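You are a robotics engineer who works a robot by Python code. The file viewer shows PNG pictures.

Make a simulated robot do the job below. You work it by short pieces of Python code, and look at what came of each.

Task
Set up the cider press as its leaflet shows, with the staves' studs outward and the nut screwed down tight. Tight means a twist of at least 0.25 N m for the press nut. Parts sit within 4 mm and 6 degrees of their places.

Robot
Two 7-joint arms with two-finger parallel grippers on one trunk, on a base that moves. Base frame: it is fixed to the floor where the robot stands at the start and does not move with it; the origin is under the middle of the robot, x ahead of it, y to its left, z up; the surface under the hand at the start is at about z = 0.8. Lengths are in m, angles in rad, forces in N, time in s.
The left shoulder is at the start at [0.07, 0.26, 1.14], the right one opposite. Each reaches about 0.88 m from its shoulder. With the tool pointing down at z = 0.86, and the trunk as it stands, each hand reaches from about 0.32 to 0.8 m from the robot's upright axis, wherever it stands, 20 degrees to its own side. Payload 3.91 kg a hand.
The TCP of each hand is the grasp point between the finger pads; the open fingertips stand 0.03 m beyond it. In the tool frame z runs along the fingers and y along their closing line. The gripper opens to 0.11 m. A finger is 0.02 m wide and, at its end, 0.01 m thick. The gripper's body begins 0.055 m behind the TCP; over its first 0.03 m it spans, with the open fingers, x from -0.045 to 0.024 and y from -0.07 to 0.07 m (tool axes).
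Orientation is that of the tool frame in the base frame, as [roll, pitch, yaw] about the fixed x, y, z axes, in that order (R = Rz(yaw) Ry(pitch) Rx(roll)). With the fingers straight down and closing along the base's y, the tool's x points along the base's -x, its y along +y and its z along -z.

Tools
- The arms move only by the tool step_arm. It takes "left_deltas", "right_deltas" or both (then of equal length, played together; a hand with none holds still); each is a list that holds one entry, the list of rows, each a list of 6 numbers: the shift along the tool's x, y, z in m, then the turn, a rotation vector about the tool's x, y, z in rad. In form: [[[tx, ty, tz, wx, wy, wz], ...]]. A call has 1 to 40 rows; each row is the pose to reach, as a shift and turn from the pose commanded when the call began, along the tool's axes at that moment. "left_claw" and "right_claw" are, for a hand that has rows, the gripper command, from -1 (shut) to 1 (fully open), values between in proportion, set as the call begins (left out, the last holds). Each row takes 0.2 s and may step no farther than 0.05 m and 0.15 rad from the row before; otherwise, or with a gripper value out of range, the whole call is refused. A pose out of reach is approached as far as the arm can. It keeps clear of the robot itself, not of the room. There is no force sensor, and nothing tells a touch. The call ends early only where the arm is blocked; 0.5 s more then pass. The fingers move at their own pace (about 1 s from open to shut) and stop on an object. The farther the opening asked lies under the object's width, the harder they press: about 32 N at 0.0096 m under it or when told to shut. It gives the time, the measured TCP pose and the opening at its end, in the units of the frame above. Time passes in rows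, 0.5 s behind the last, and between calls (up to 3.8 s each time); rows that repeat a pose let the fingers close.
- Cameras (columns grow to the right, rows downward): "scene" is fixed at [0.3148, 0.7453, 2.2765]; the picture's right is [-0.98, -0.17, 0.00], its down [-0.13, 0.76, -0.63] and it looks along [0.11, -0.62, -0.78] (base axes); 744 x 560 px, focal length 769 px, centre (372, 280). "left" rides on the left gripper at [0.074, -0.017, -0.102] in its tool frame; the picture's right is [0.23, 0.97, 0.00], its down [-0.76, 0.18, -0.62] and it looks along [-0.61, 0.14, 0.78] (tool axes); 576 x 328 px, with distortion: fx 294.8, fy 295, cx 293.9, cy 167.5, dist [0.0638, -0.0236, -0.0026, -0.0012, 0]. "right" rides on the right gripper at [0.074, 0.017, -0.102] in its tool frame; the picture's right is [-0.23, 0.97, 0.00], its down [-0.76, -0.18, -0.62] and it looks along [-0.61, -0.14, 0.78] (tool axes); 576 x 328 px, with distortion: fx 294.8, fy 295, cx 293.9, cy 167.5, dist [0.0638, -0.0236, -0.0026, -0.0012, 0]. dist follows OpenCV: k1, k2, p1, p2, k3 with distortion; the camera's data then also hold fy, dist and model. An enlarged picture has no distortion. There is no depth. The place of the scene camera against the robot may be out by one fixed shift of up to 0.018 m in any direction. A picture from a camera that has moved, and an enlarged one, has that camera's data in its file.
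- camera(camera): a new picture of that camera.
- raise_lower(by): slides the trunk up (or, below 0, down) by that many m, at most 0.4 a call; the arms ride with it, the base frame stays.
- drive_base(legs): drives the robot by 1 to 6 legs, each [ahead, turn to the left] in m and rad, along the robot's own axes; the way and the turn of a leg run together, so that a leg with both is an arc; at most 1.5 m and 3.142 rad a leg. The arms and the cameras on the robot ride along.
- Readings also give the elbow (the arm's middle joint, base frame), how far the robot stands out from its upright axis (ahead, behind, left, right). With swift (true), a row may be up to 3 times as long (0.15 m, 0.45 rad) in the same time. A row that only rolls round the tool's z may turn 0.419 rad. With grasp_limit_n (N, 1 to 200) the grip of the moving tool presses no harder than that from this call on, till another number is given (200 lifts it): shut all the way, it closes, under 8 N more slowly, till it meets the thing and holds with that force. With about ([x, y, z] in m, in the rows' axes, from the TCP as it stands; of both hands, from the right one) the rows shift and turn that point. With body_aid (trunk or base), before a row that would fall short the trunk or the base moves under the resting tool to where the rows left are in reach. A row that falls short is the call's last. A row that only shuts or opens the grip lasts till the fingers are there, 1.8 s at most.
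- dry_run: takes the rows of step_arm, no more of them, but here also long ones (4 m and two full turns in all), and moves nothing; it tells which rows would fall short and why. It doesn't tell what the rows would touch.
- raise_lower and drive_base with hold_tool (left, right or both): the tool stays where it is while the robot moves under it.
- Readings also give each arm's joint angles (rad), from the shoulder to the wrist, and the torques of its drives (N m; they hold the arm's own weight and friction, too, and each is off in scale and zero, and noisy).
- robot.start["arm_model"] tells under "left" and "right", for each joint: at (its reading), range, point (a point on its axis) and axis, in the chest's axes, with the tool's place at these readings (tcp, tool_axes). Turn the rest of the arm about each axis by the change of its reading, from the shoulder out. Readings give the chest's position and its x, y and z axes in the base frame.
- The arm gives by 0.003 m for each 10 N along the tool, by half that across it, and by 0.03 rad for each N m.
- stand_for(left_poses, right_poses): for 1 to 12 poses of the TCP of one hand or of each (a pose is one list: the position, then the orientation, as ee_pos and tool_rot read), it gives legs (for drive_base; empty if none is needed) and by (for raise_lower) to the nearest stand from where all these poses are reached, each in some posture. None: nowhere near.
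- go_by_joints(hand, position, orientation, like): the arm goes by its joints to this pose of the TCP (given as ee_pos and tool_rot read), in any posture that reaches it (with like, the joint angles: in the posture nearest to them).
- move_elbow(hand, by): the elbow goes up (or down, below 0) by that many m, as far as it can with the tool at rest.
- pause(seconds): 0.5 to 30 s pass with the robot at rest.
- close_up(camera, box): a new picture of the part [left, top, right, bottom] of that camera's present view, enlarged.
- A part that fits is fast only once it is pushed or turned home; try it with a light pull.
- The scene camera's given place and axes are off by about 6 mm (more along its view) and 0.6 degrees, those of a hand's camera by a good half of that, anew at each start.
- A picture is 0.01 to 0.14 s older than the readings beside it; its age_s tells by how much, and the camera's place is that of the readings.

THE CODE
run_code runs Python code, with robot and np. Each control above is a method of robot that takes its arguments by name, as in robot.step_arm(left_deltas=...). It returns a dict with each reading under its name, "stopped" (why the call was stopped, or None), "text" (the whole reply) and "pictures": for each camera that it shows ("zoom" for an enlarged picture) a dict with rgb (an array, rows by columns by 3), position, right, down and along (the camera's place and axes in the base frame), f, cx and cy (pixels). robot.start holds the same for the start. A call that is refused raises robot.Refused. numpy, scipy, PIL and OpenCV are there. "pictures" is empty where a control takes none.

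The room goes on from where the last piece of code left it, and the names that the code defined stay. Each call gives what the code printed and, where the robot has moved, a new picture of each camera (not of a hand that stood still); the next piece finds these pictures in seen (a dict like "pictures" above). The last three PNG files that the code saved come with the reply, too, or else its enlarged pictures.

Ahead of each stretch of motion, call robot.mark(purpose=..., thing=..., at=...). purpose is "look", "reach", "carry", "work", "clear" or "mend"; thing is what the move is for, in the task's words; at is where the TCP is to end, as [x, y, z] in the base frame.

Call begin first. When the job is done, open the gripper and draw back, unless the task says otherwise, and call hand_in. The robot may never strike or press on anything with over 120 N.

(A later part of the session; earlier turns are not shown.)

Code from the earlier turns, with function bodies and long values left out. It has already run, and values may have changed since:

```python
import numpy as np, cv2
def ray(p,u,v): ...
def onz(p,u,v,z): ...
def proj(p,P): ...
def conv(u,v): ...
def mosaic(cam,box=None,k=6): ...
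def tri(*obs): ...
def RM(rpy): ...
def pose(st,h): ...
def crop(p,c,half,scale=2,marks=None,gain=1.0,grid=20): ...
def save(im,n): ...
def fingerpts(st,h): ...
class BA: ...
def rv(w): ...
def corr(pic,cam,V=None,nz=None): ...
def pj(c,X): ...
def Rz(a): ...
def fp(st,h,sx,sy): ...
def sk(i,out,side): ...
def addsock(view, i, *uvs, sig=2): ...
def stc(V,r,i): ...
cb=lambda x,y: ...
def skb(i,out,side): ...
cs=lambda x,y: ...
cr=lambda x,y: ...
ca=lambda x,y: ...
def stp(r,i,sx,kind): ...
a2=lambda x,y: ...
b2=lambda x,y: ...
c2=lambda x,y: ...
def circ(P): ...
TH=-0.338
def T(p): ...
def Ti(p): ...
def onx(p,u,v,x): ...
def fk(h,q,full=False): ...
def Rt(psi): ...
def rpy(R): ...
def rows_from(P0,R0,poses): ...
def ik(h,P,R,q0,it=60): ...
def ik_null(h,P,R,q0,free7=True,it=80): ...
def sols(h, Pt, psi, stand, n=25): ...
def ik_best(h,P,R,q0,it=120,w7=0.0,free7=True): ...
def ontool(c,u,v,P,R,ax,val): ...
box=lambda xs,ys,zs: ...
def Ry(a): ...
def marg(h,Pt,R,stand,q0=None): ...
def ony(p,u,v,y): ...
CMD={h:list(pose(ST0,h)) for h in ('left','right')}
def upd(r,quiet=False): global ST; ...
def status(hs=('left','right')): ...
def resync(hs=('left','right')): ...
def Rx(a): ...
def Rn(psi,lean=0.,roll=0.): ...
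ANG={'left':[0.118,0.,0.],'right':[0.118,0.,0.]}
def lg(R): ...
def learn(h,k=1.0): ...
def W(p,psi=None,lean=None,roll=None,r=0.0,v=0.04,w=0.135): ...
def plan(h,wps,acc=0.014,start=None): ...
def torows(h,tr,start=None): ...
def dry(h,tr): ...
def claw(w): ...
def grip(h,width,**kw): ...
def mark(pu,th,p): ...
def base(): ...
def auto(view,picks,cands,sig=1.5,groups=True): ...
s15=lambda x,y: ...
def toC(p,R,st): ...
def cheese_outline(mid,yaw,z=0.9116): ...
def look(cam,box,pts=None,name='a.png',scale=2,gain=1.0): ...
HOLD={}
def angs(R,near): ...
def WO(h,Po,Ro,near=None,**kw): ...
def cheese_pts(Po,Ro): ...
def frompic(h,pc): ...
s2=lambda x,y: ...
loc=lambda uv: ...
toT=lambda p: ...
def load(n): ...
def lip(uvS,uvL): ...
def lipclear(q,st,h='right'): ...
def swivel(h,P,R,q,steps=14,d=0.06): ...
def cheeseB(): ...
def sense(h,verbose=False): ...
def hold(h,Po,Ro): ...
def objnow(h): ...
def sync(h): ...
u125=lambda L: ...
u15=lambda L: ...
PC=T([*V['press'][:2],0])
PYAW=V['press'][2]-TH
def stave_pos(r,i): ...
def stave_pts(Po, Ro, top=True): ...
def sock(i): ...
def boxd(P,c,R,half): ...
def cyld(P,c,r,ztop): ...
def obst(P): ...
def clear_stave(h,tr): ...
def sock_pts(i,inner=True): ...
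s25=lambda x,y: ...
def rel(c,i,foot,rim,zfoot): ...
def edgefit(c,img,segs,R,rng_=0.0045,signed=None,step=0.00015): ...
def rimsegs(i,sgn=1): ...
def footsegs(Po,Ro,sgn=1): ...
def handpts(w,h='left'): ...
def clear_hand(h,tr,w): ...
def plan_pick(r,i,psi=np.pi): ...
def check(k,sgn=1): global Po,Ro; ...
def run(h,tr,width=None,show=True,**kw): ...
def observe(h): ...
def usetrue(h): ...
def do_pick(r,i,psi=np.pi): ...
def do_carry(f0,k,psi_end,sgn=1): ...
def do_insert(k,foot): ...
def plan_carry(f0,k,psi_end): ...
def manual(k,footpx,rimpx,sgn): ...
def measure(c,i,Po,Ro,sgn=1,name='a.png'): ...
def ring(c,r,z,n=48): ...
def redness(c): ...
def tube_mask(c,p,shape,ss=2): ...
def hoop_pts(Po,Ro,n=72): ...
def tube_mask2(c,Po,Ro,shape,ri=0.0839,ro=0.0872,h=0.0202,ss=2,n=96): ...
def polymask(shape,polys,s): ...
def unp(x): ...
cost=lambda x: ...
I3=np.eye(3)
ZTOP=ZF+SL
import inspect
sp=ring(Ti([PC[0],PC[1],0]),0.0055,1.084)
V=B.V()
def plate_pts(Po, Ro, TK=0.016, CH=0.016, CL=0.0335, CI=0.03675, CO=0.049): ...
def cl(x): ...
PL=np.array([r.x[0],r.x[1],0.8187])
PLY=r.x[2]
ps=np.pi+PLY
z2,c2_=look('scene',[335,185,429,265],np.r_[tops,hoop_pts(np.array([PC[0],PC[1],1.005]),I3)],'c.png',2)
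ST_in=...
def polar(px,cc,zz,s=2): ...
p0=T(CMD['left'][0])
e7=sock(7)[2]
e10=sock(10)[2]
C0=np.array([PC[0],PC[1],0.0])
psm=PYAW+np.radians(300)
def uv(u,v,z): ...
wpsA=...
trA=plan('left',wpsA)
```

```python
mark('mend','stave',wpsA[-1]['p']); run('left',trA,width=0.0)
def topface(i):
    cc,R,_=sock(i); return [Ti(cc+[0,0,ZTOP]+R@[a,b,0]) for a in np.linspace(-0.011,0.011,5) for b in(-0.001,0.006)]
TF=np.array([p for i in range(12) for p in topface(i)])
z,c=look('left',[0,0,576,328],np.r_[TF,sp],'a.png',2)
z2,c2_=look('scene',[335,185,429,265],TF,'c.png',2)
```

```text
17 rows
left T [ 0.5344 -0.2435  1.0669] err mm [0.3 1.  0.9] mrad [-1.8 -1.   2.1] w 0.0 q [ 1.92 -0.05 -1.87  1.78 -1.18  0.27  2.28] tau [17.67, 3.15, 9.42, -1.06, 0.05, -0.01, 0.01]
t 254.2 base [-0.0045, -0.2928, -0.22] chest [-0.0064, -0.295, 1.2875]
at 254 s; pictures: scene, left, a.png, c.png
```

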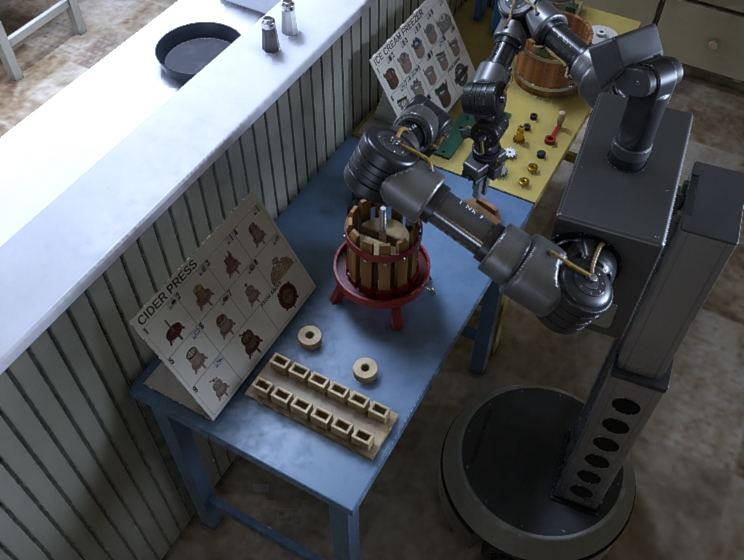

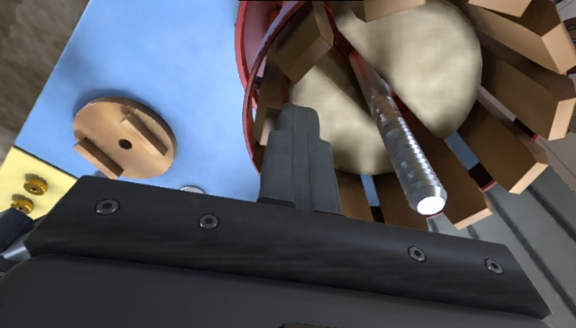

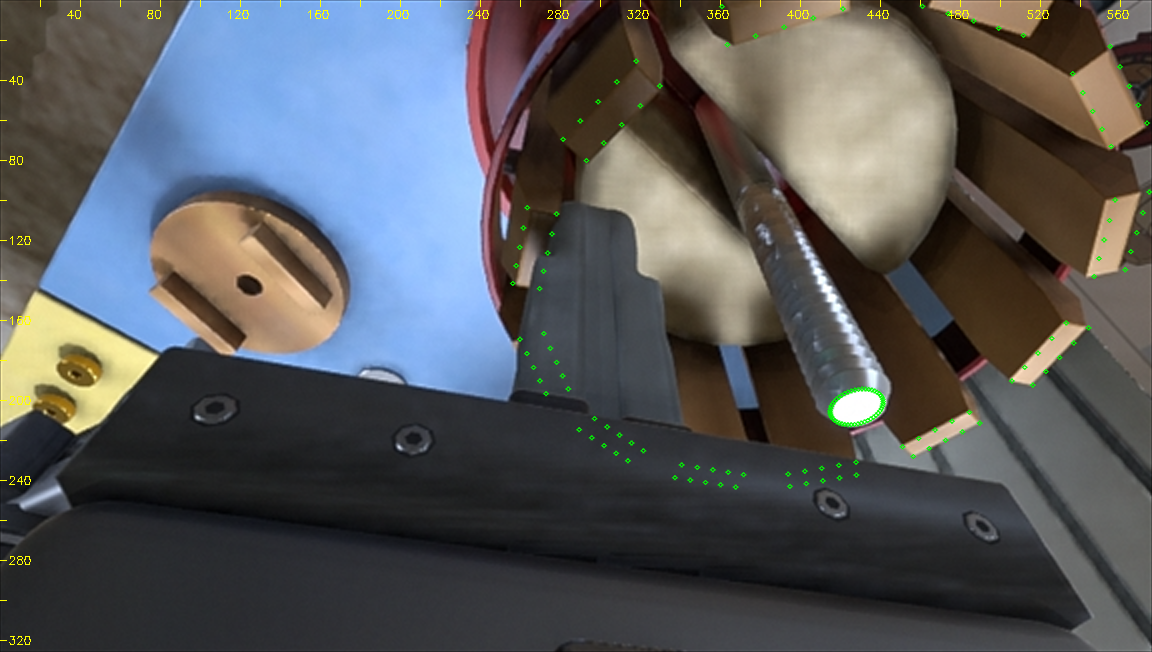

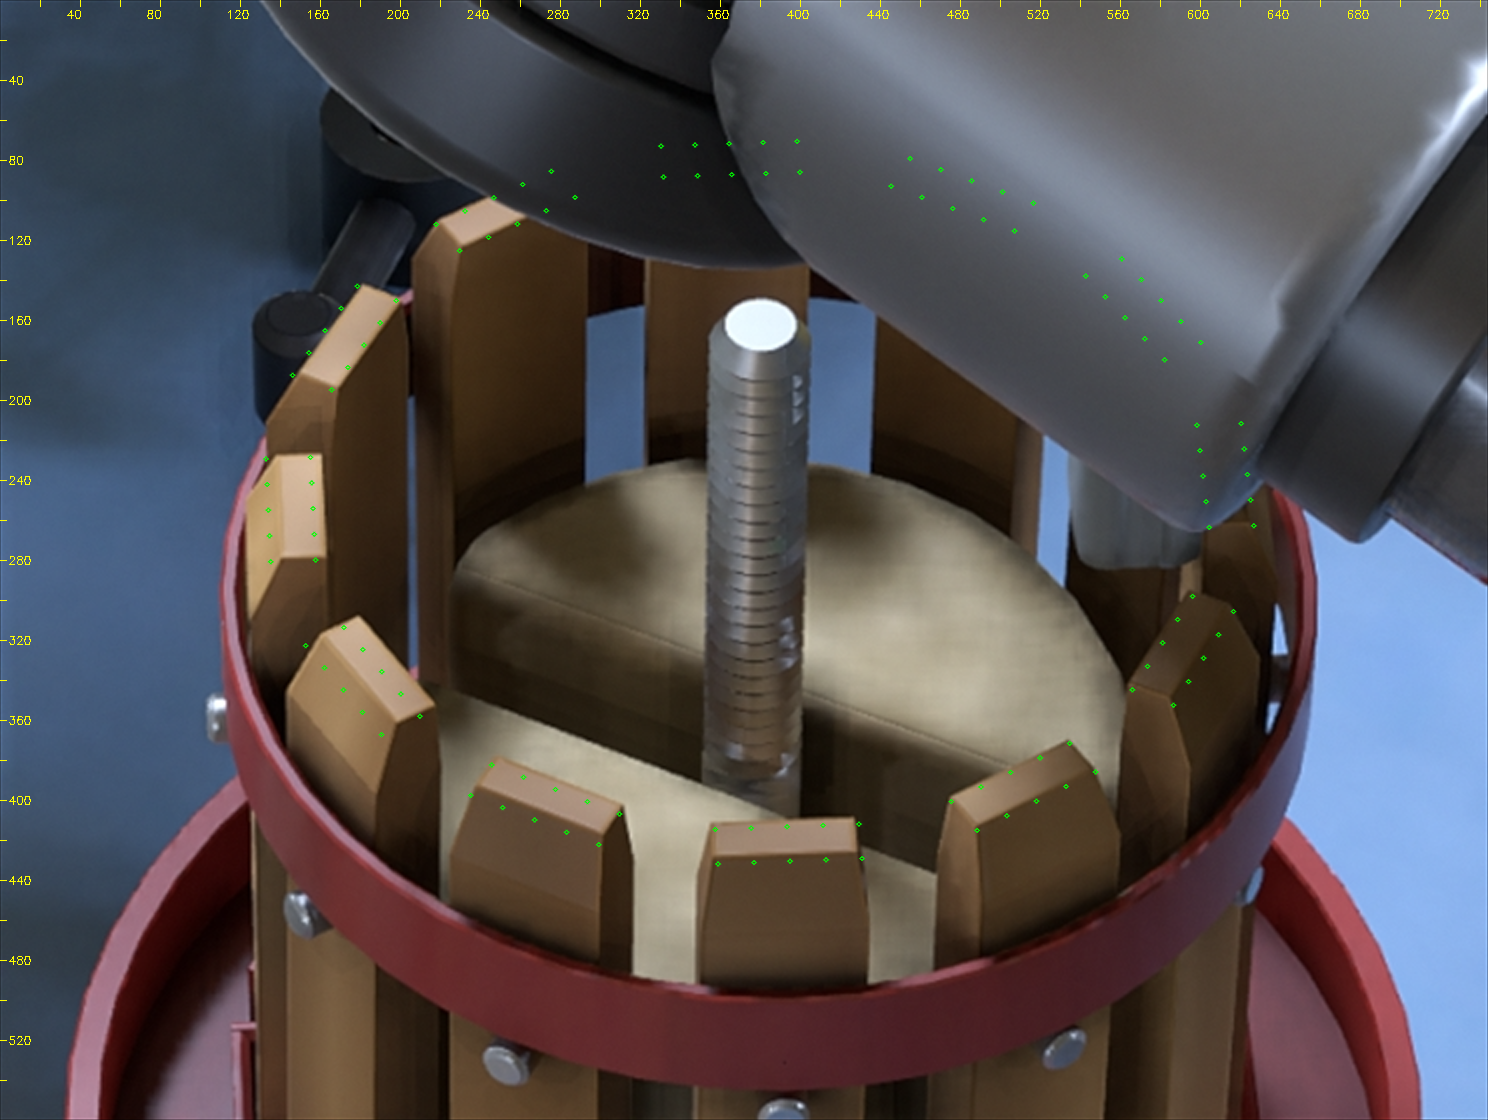

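```python
sync('left')
wpsB=[W(uv(0.036,0.0,1.066),r=0.012,v=0.015),W(uv(0.03,0.03,1.066),r=0.015,v=0.02),W(uv(0.0,0.042,1.066),r=0.01,v=0.02),W(uv(0,0.0600,1.066),psm,0,0,v=0.007)]
trB=plan('left',wpsB); print(clear_hand('left',trB,0.0))
mark('mend','stave',wpsB[-1]['p']); run('left',trB)
z,c=look('left',[0,0,576,328],np.r_[TF,sp],'a.png',2)
z2,c2_=look('scene',[335,185,429,265],np.r_[TF,hoop_pts(np.array([PC[0],PC[1],1.005]),I3)],'c.png',2)
```

```text
[('s7', 0.007), ('spindle', 0.013), ('spindle', 0.01), ('spindle', 0.015), ('s10', 0.014), ('s10', 0.005), ('s10', -0.0)]
7 rows
left T [ 0.6164 -0.2628  1.0654] err mm [-1.   0.8 -0.6] mrad [3.1 0.1 1.1] w 0.0 q [ 1.91 -0.18 -2.    1.36 -1.16  0.43  2.  ] tau [19.82, 2.38, 8.19, -2.85, -0.02, 0.0, 0.05]
t 256.3 base [-0.0045, -0.2928, -0.22] chest [-0.0065, -0.2949, 1.2881]
at 256 s; pictures: scene, left, a.png, c.png
```

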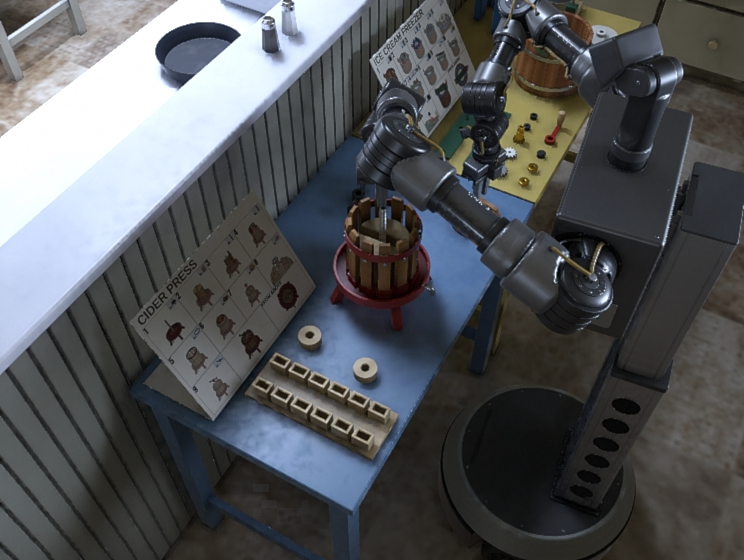

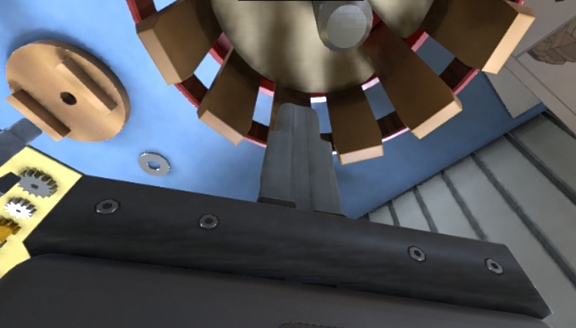

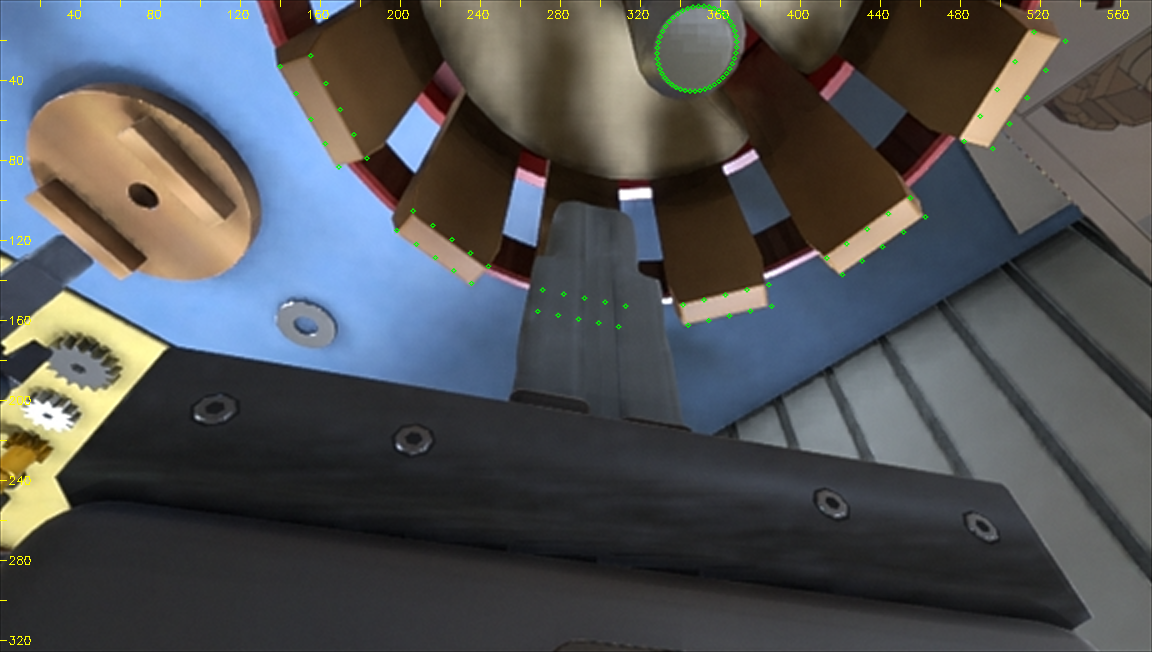

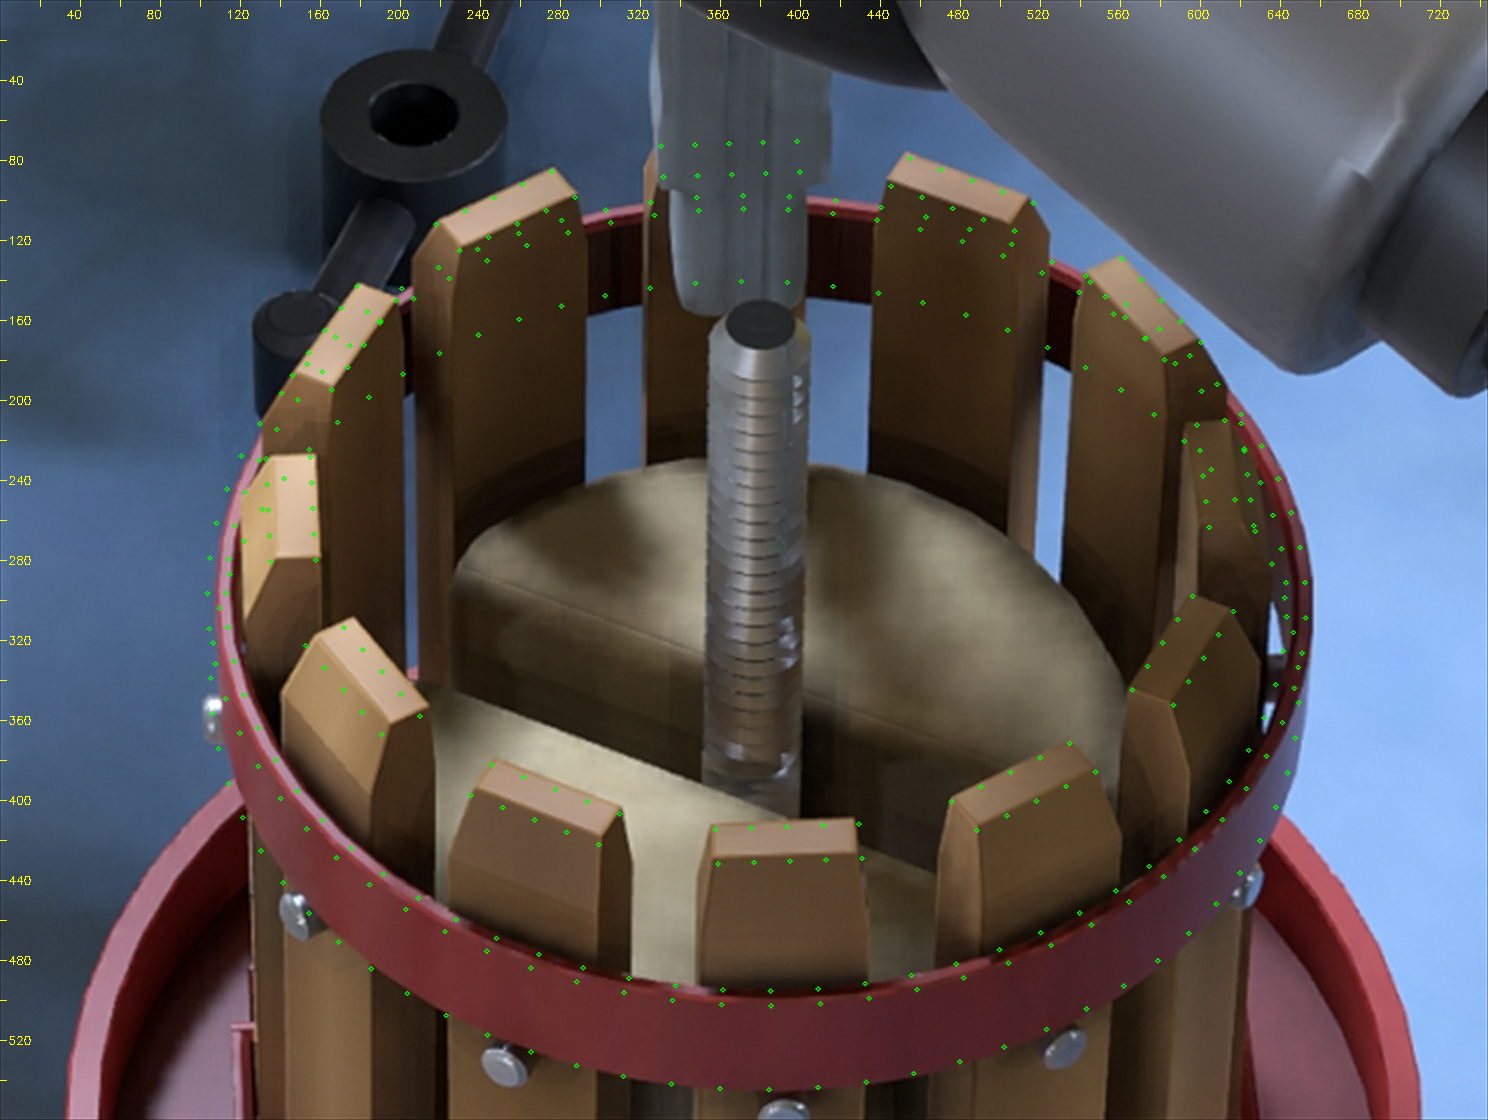

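```python
usetrue('left'); print(T(CMD['left'][0]))
psb=PYAW+np.radians(270)
b1=T(np.array(V['block1'])); b2_=T(np.array(V['block2']))
wps=[W(uv(0,0.052,1.068),r=0.005,v=0.012),W(uv(0,0.05,1.135),r=0.02,v=0.035),W([0.535,-0.20,1.15],r=0.05),W([b1[0],b1[1]-0.02,1.11],psb,0,0,r=0.08),W([b1[0],b1[1],0.915],psb,0,0)]
tr=plan('left',wps); print(len(tr),dry('left',tr)); print(clear_hand('left',tr,0.0))
```

```text
[ 0.6169 -0.2643  1.065 ]
17 every row is in reach
[('s10', 0.005), ('s10', 0.01), ('spindle', 0.033), ('spindle', 0.026), ('spindle', 0.031), ('spindle', 0.045), ('s4', 0.06), ('s4', 0.058), ('s4', 0.073), ('s4', 0.097), ('s4', 0.119), ('s4', 0.115), ('s4', 0.105), ('s4', 0.106), ('rack', 0.093), ('rack', 0.079), ('rack', 0.074)]
at 256 s; pictures: scene
```

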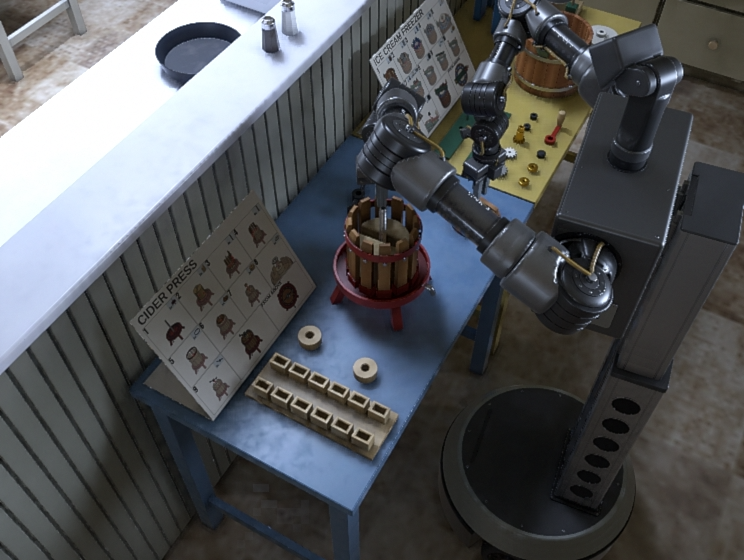

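```python
wps[-1]=W([b1[0],b1[1],0.90],psb,0,0); tr=plan('left',wps)
mark('clear','stave',wps[-1]['p']); run('left',tr); print(observe('left'))
rim=ring(Ti(C0),0.066,ZTOP)
z2,c2_=look('scene',[335,185,429,265],np.r_[TF,rim],'c.png',2)
```

```text
17 rows
left T [0.5016 0.0168 0.9001] err mm [-0.6  1.8  0.1] mrad [ 4.  -0.6  2.7] w 0.0 q [ 1.62  0.56 -2.16  1.99 -1.04 -0.18  1.28] tau [17.67, -1.57, 8.43, 1.33, 0.19, -0.19, 0.1]
t 260.3 base [-0.0045, -0.2928, -0.22] chest [-0.0058, -0.2945, 1.2897]
(array([-0.2,  1.3,  0.6]), array([3.2, 2.3, 3.2]))
at 260 s; pictures: scene, left, c.png
```

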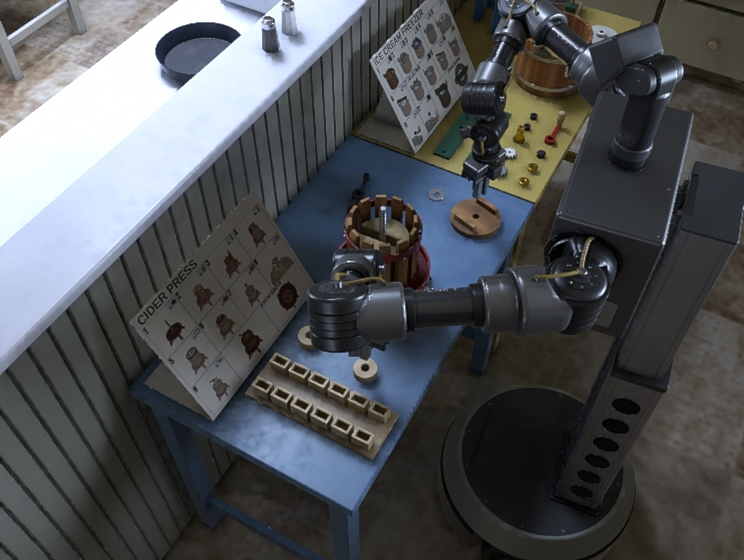

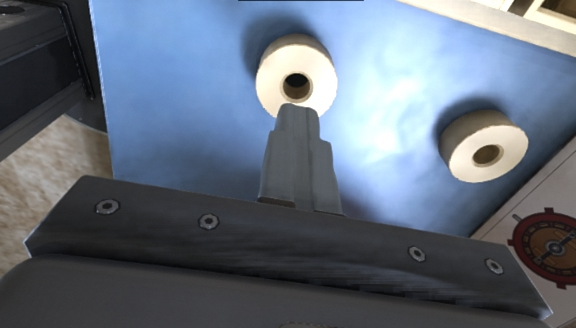

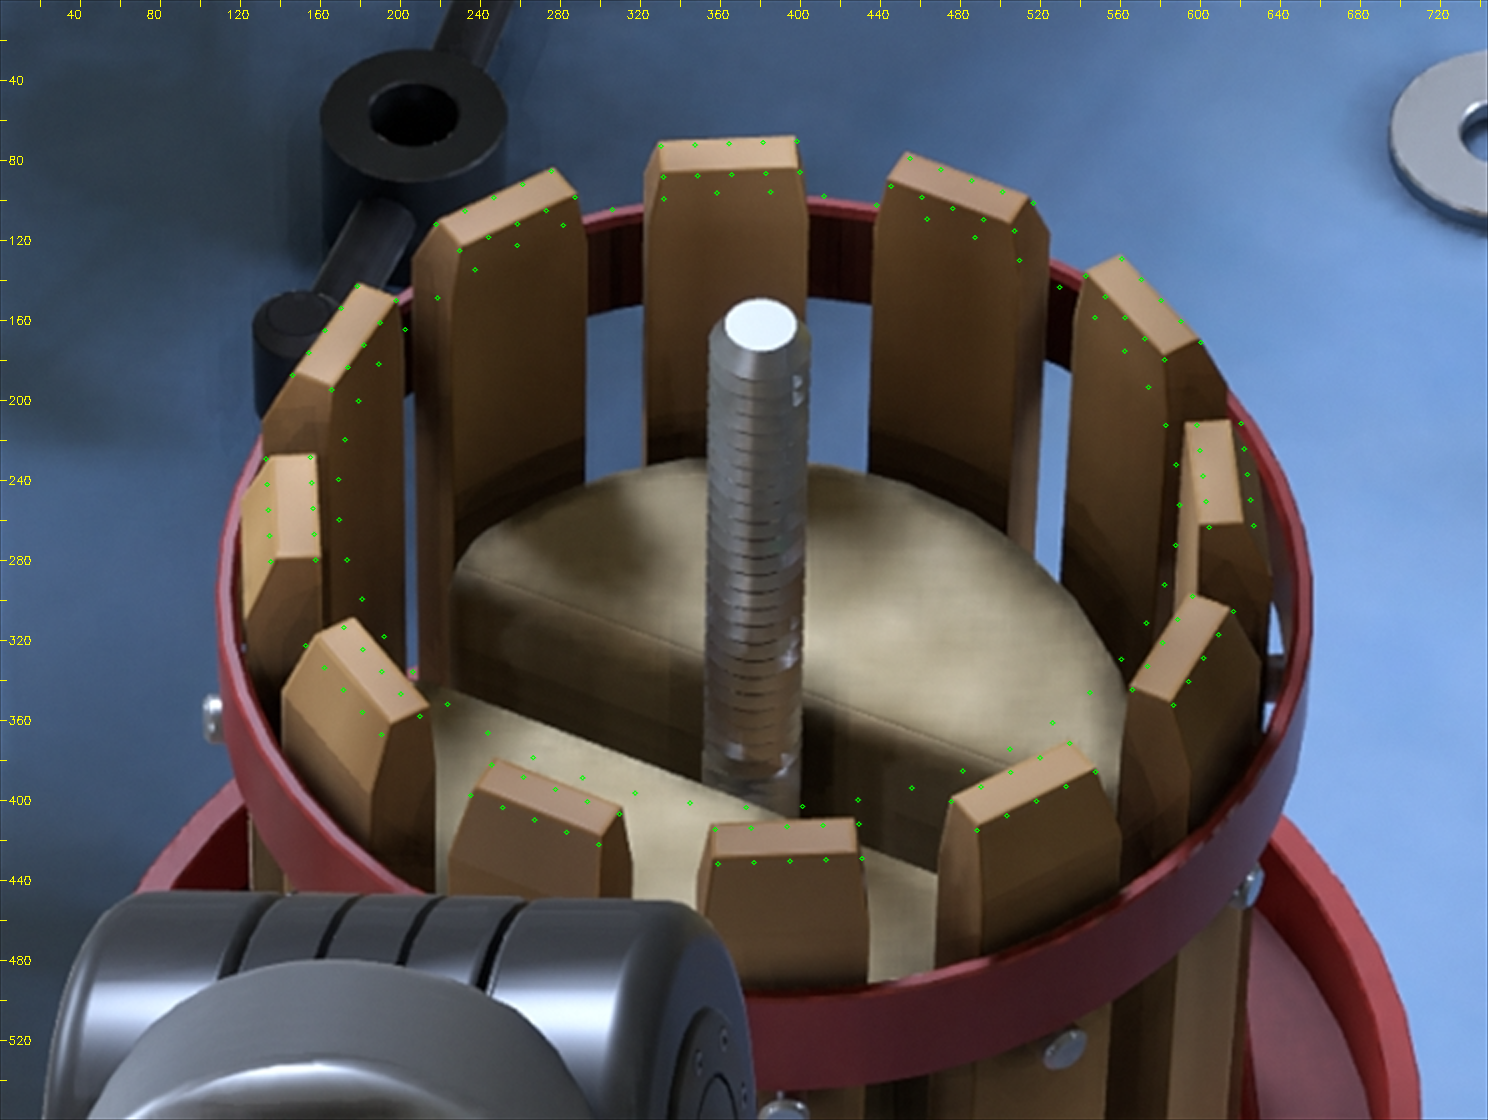

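```python
sync('right'); print(T(CMD['right'][0]))
tr=plan('right',[W([PL[0],PL[1],0.8515],ps,0,0,v=0.009)],acc=0.008); print(len(tr))
mark('reach','plate',[PL[0],PL[1],0.8515]); run('right',tr,width=0.11)
z,c=look('right',[0,0,576,328],plate_pts(PL,Rz(PLY),CH=0.018),'a.png',2)
```

```text
[ 0.479  -0.5341  0.9253]
10
10 rows
right T [ 0.4799 -0.5329  0.8507] err mm [ 0.4  0.4 -0.8] mrad [-0.5 -3.4  1.5] w 0.1098 q [ 1.42  0.77 -2.14  2.16 -1.04 -0.45  0.15] tau [12.87, 1.36, 5.73, 2.97, 0.09, -0.06, -0.06]
t 262.7 base [-0.0045, -0.2928, -0.22] chest [-0.0058, -0.2946, 1.2899]
at 263 s; pictures: scene, right, a.png
```

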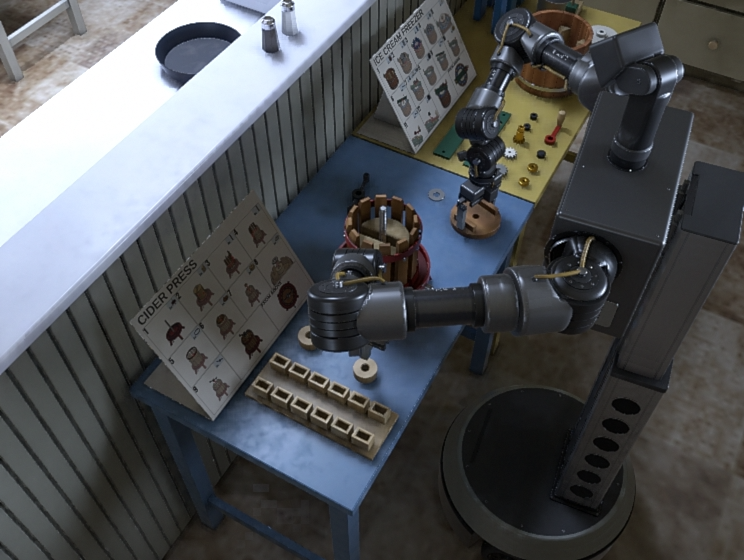

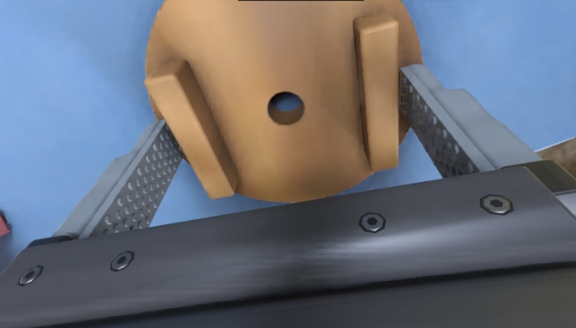

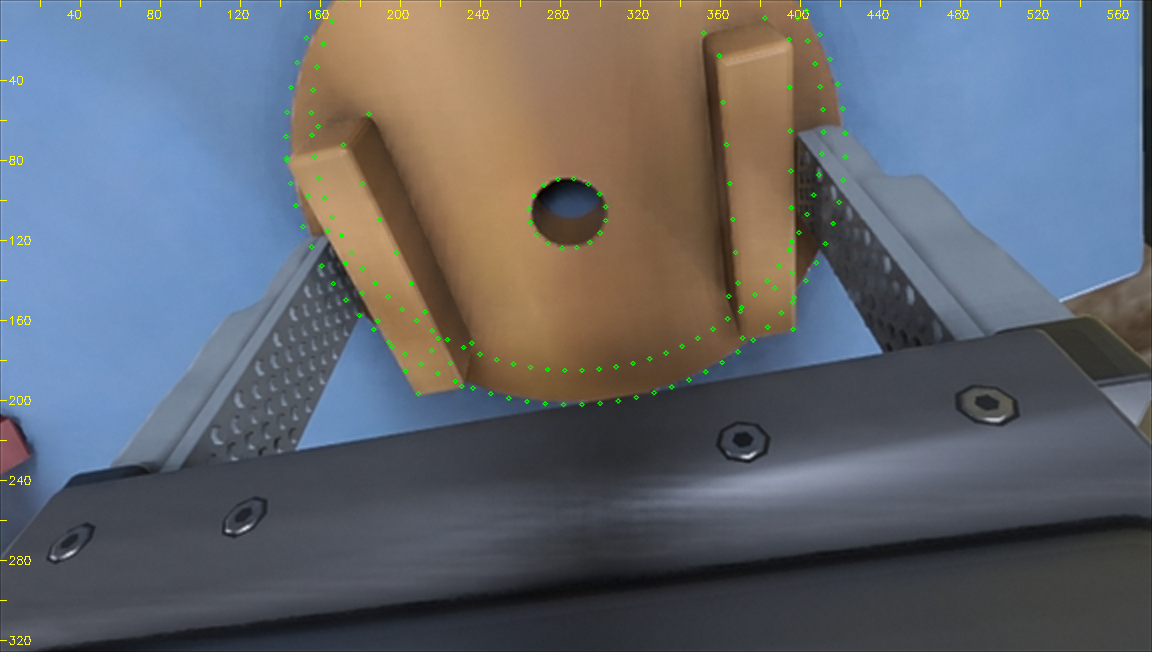

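```python
grip('right',0.085)
hold('right',PL,Rz(PLY)); print(HOLD['right'])
z,c=look('right',[180,30,400,160],plate_pts(PL,Rz(PLY),CH=0.018),'a.png',2)
z2,c2_=look('scene',[438,190,516,249],plate_pts(PL,Rz(PLY),CH=0.018),'b.png',1)
```

```text
1 rows
right T [ 0.4793 -0.5334  0.8508] err mm [-0.3  0.1 -0.7] mrad [ 7.9 -2.1  2.5] w 0.0996 q [ 1.42  0.78 -2.14  2.16 -1.03 -0.44  0.14] tau [11.93, 1.13, 6.39, 2.75, 0.37, 0.1, -0.1]
t 263.5 base [-0.0045, -0.2928, -0.22] chest [-0.0059, -0.2948, 1.2899]
pic-reading [1.6 1.  0.2] [-2.9  0.1 -1.5]
(array([-0.0002,  0.0008,  0.0322]), array([[ 1.    ,  0.0017, -0.0026],
       [ 0.0017, -1.    , -0.0062],
       [-0.0026,  0.0062, -1.    ]]))
at 264 s; pictures: scene, right, a.png, b.png
```

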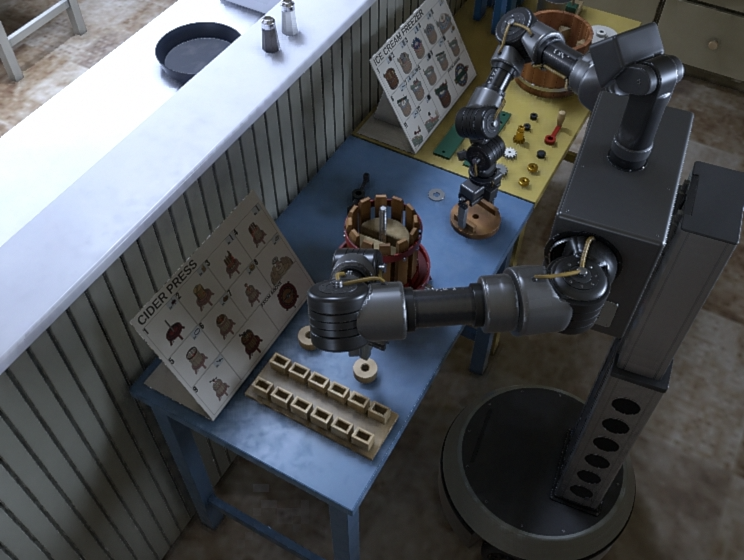

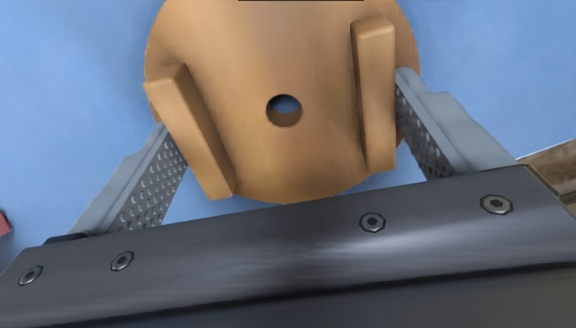

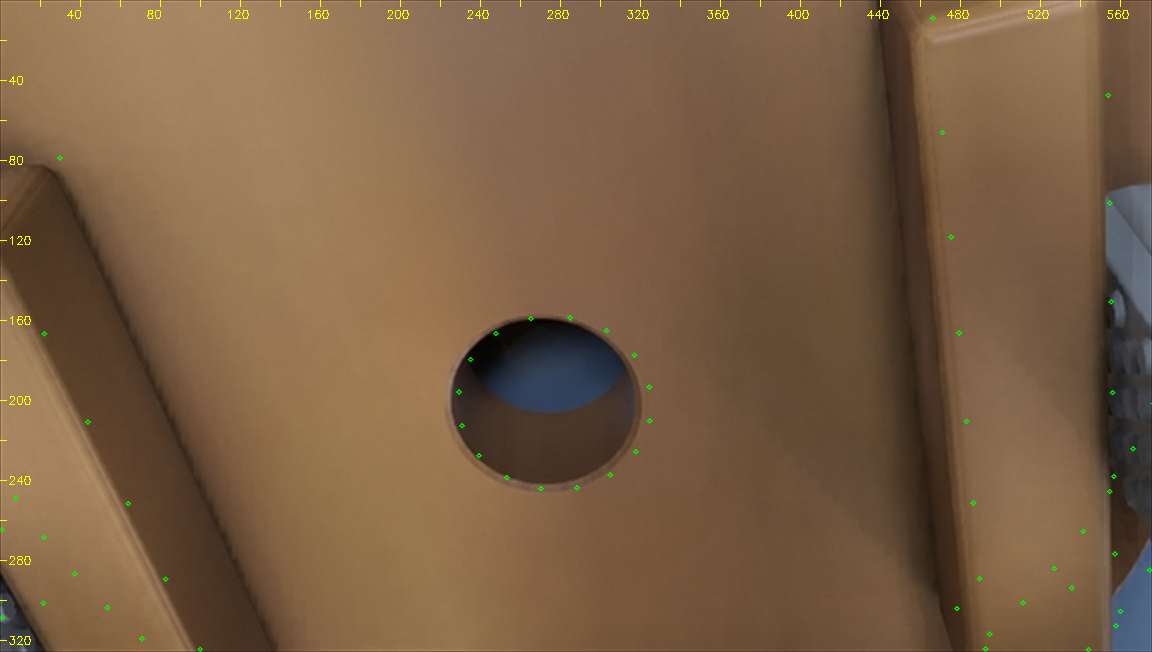

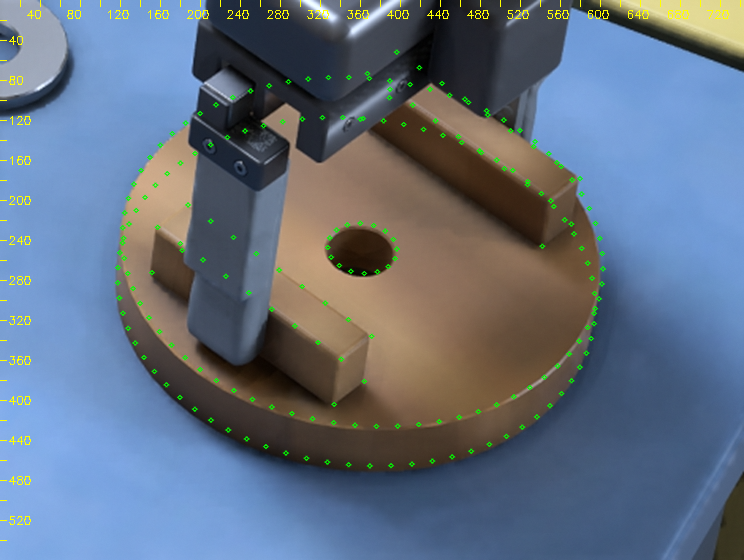

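```python
HOLD['right']=(np.array([-0.0002,0.0,0.0322]),np.diag([1.,-1,-1]))
usetrue('right'); p0=T(CMD['right'][0]); print(p0)
TKP=0.017
wps=[W(p0+[0,0,0.03],r=0.015,v=0.02),W([p0[0]+0.01,p0[1]+0.03,1.10],r=0.08),WO('right',np.array([PC[0]-0.04,PC[1]-0.14,1.135]),Rz(PYAW),r=0.05),WO('right',np.array([PC[0],PC[1],1.135]),Rz(PYAW),r=0.015,v=0.035),WO('right',np.array([PC[0],PC[1],1.084+TKP+0.007]),Rz(PYAW),v=0.012)]
tr=plan('right',wps); print(len(tr),dry('right',tr))
def objclear(h,tr,fn):
    out=[]
    for p,R,a in tr:
        Po=T(p+R@HOLD[h][0]); Ro=Rz(TH).T@R@HOLD[h][1]; out.append(obst(fn(Po,Ro)@Rz(TH)))
    return out
print(objclear('right',tr,plate_pts))
```

```text
[ 0.4802 -0.5328  0.851 ]
18 every row is in reach
[('tray', 0.151), ('tray', 0.151), ('tray', 0.147), ('tray', 0.141), ('tray', 0.141), ('tray', 0.151), ('s8', 0.153), ('s8', 0.13), ('s8', 0.101), ('s8', 0.074), ('s8', 0.062), ('s9', 0.066), ('spindle', 0.041), ('spindle', 0.035), ('spindle', 0.047), ('spindle', 0.045), ('spindle', 0.031), ('spindle', 0.024)]
at 264 s; pictures: scene
```

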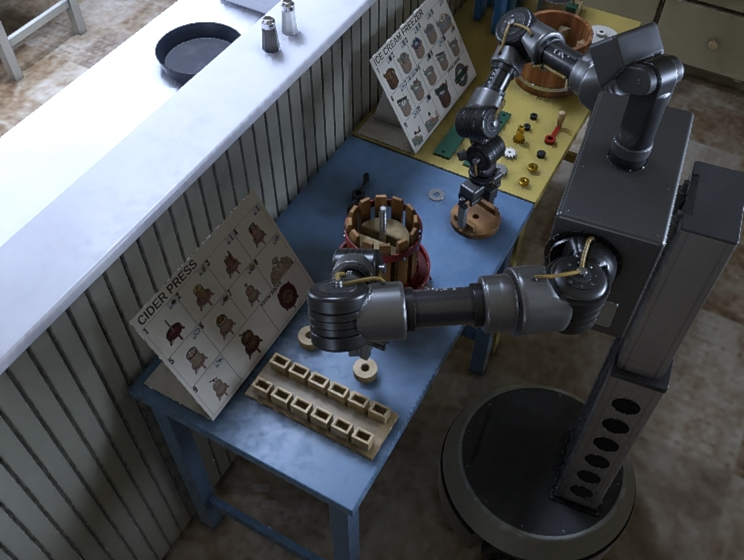

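```python
mark('carry','plate',[PC[0],PC[1],1.038]); run('right',tr); print(observe('right'))
Po,Ro=objnow('right'); print(Po,lg(Ro))
z,c=look('right',[0,0,576,328],np.r_[plate_pts(Po,Ro,CH=0.018),TF,sp],'a.png',2)
z2,c2_=look('scene',[335,160,429,250],np.r_[plate_pts(Po,Ro,CH=0.018),sp],'c.png',2)
```

```text
18 rows
right T [ 0.5832 -0.2132  1.1419] err mm [-2.8  0.1  1.7] mrad [-2.8 -0.2 -2.5] w 0.0996 q [ 2.08 -0.05 -1.92  1.58 -1.18  0.5   0.15] tau [17.02, 4.84, 7.83, -2.64, -0.07, 0.09, -0.1]
t 267.6 base [-0.0045, -0.2928, -0.22] chest [-0.0053, -0.2947, 1.2876]
(array([-2.3, -0.5,  1.3]), array([-2.1, -1. , -2.1]))
[ 0.5834 -0.2129  1.1093] [-0.0021 -0.001   0.0344]
at 268 s; pictures: scene, right, a.png, c.png
```

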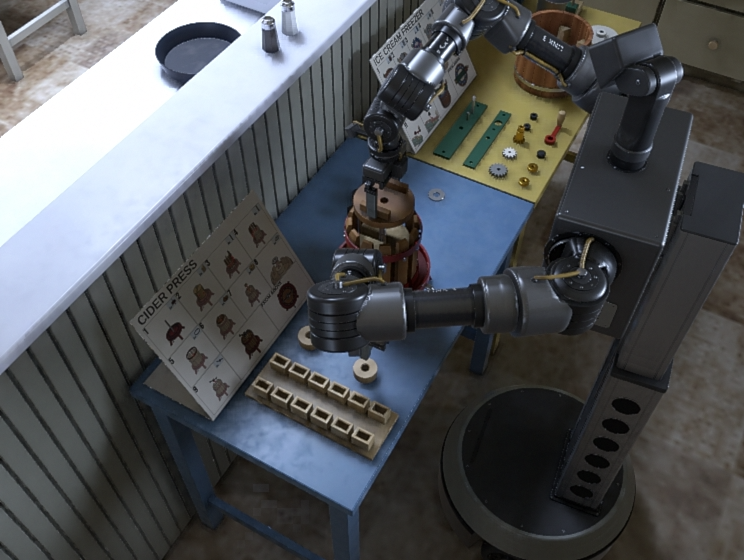

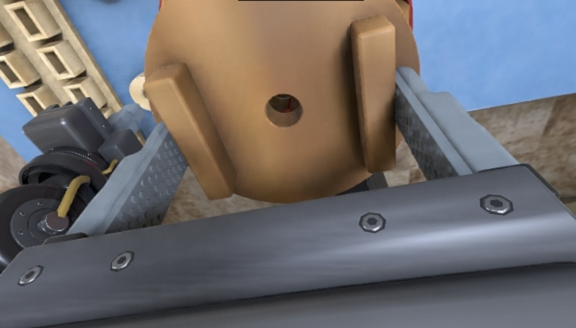

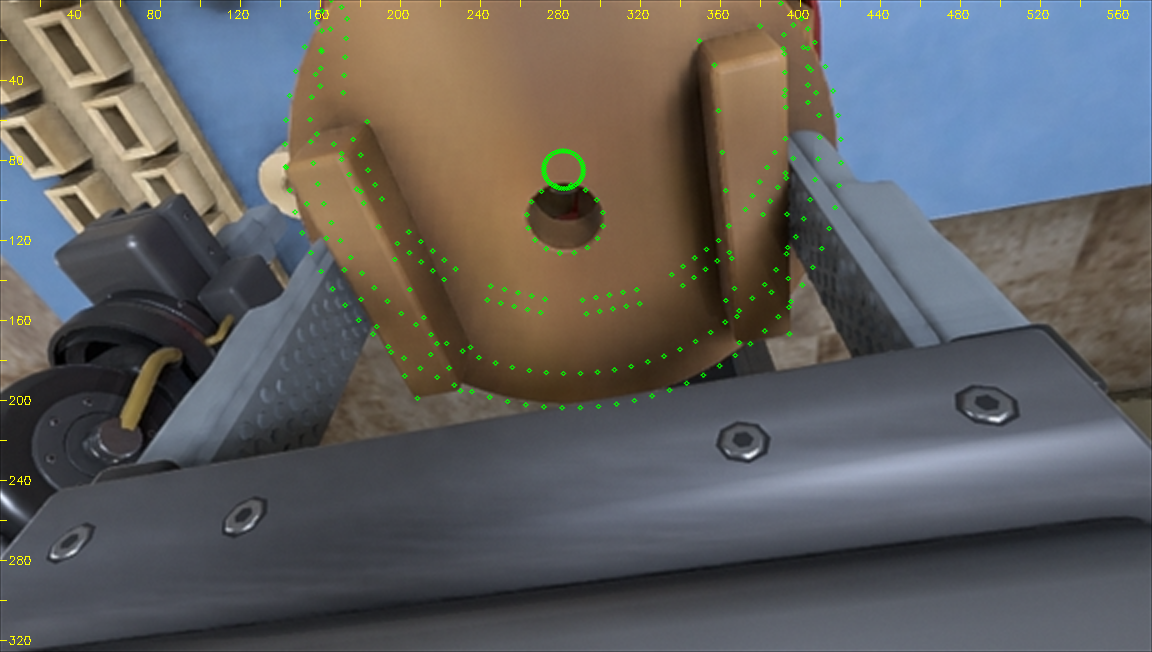

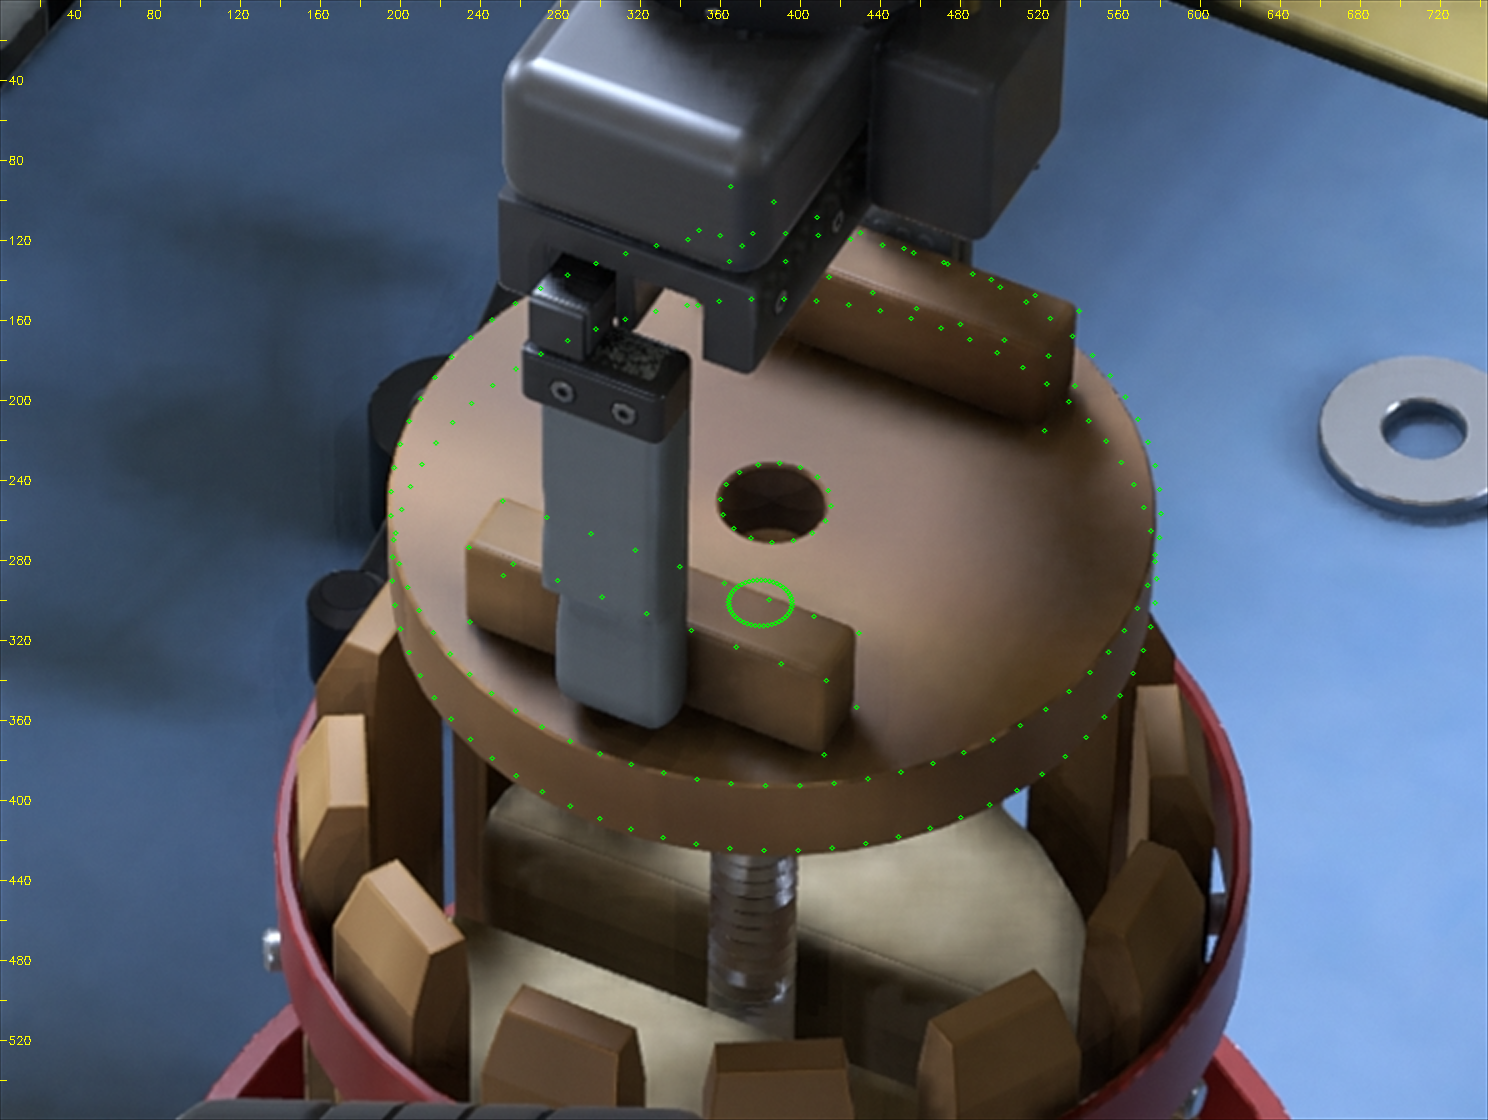

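```python
sync('right')
wps=[WO('right',np.array([PC[0]-0.0002,PC[1],1.104]),Rz(PYAW),r=0.002,v=0.005),WO('right',np.array([PC[0]-0.0002,PC[1],1.072]),Rz(PYAW),v=0.008)]
tr=plan('right',wps,acc=0.006); run('right',tr)
Po,Ro=objnow('right'); print(Po,lg(Ro))
z,c=look('right',[210,50,370,150],np.r_[plate_pts(Po,Ro,CH=0.018),sp],'a.png',2)
z2,c2_=look('scene',[335,170,429,255],np.r_[plate_pts(Po,Ro,CH=0.018),sp],'c.png',2)
```

```text
7 rows
right T [ 0.5865 -0.2116  1.1038] err mm [ 1.1  0.5 -0.4] mrad [-2.8 -0.2 -2.5] w 0.0996 q [ 2.01 -0.06 -1.96  1.58 -1.16  0.43  0.16] tau [17.17, 3.82, 7.46, -2.39, 0.14, -0.35, -0.05]
t 269.6 base [-0.0045, -0.2928, -0.22] chest [-0.0058, -0.295, 1.2876]
[ 0.5868 -0.2115  1.0712] [-0.0012 -0.0011  0.0342]
at 270 s; pictures: scene, right, a.png, c.png
```

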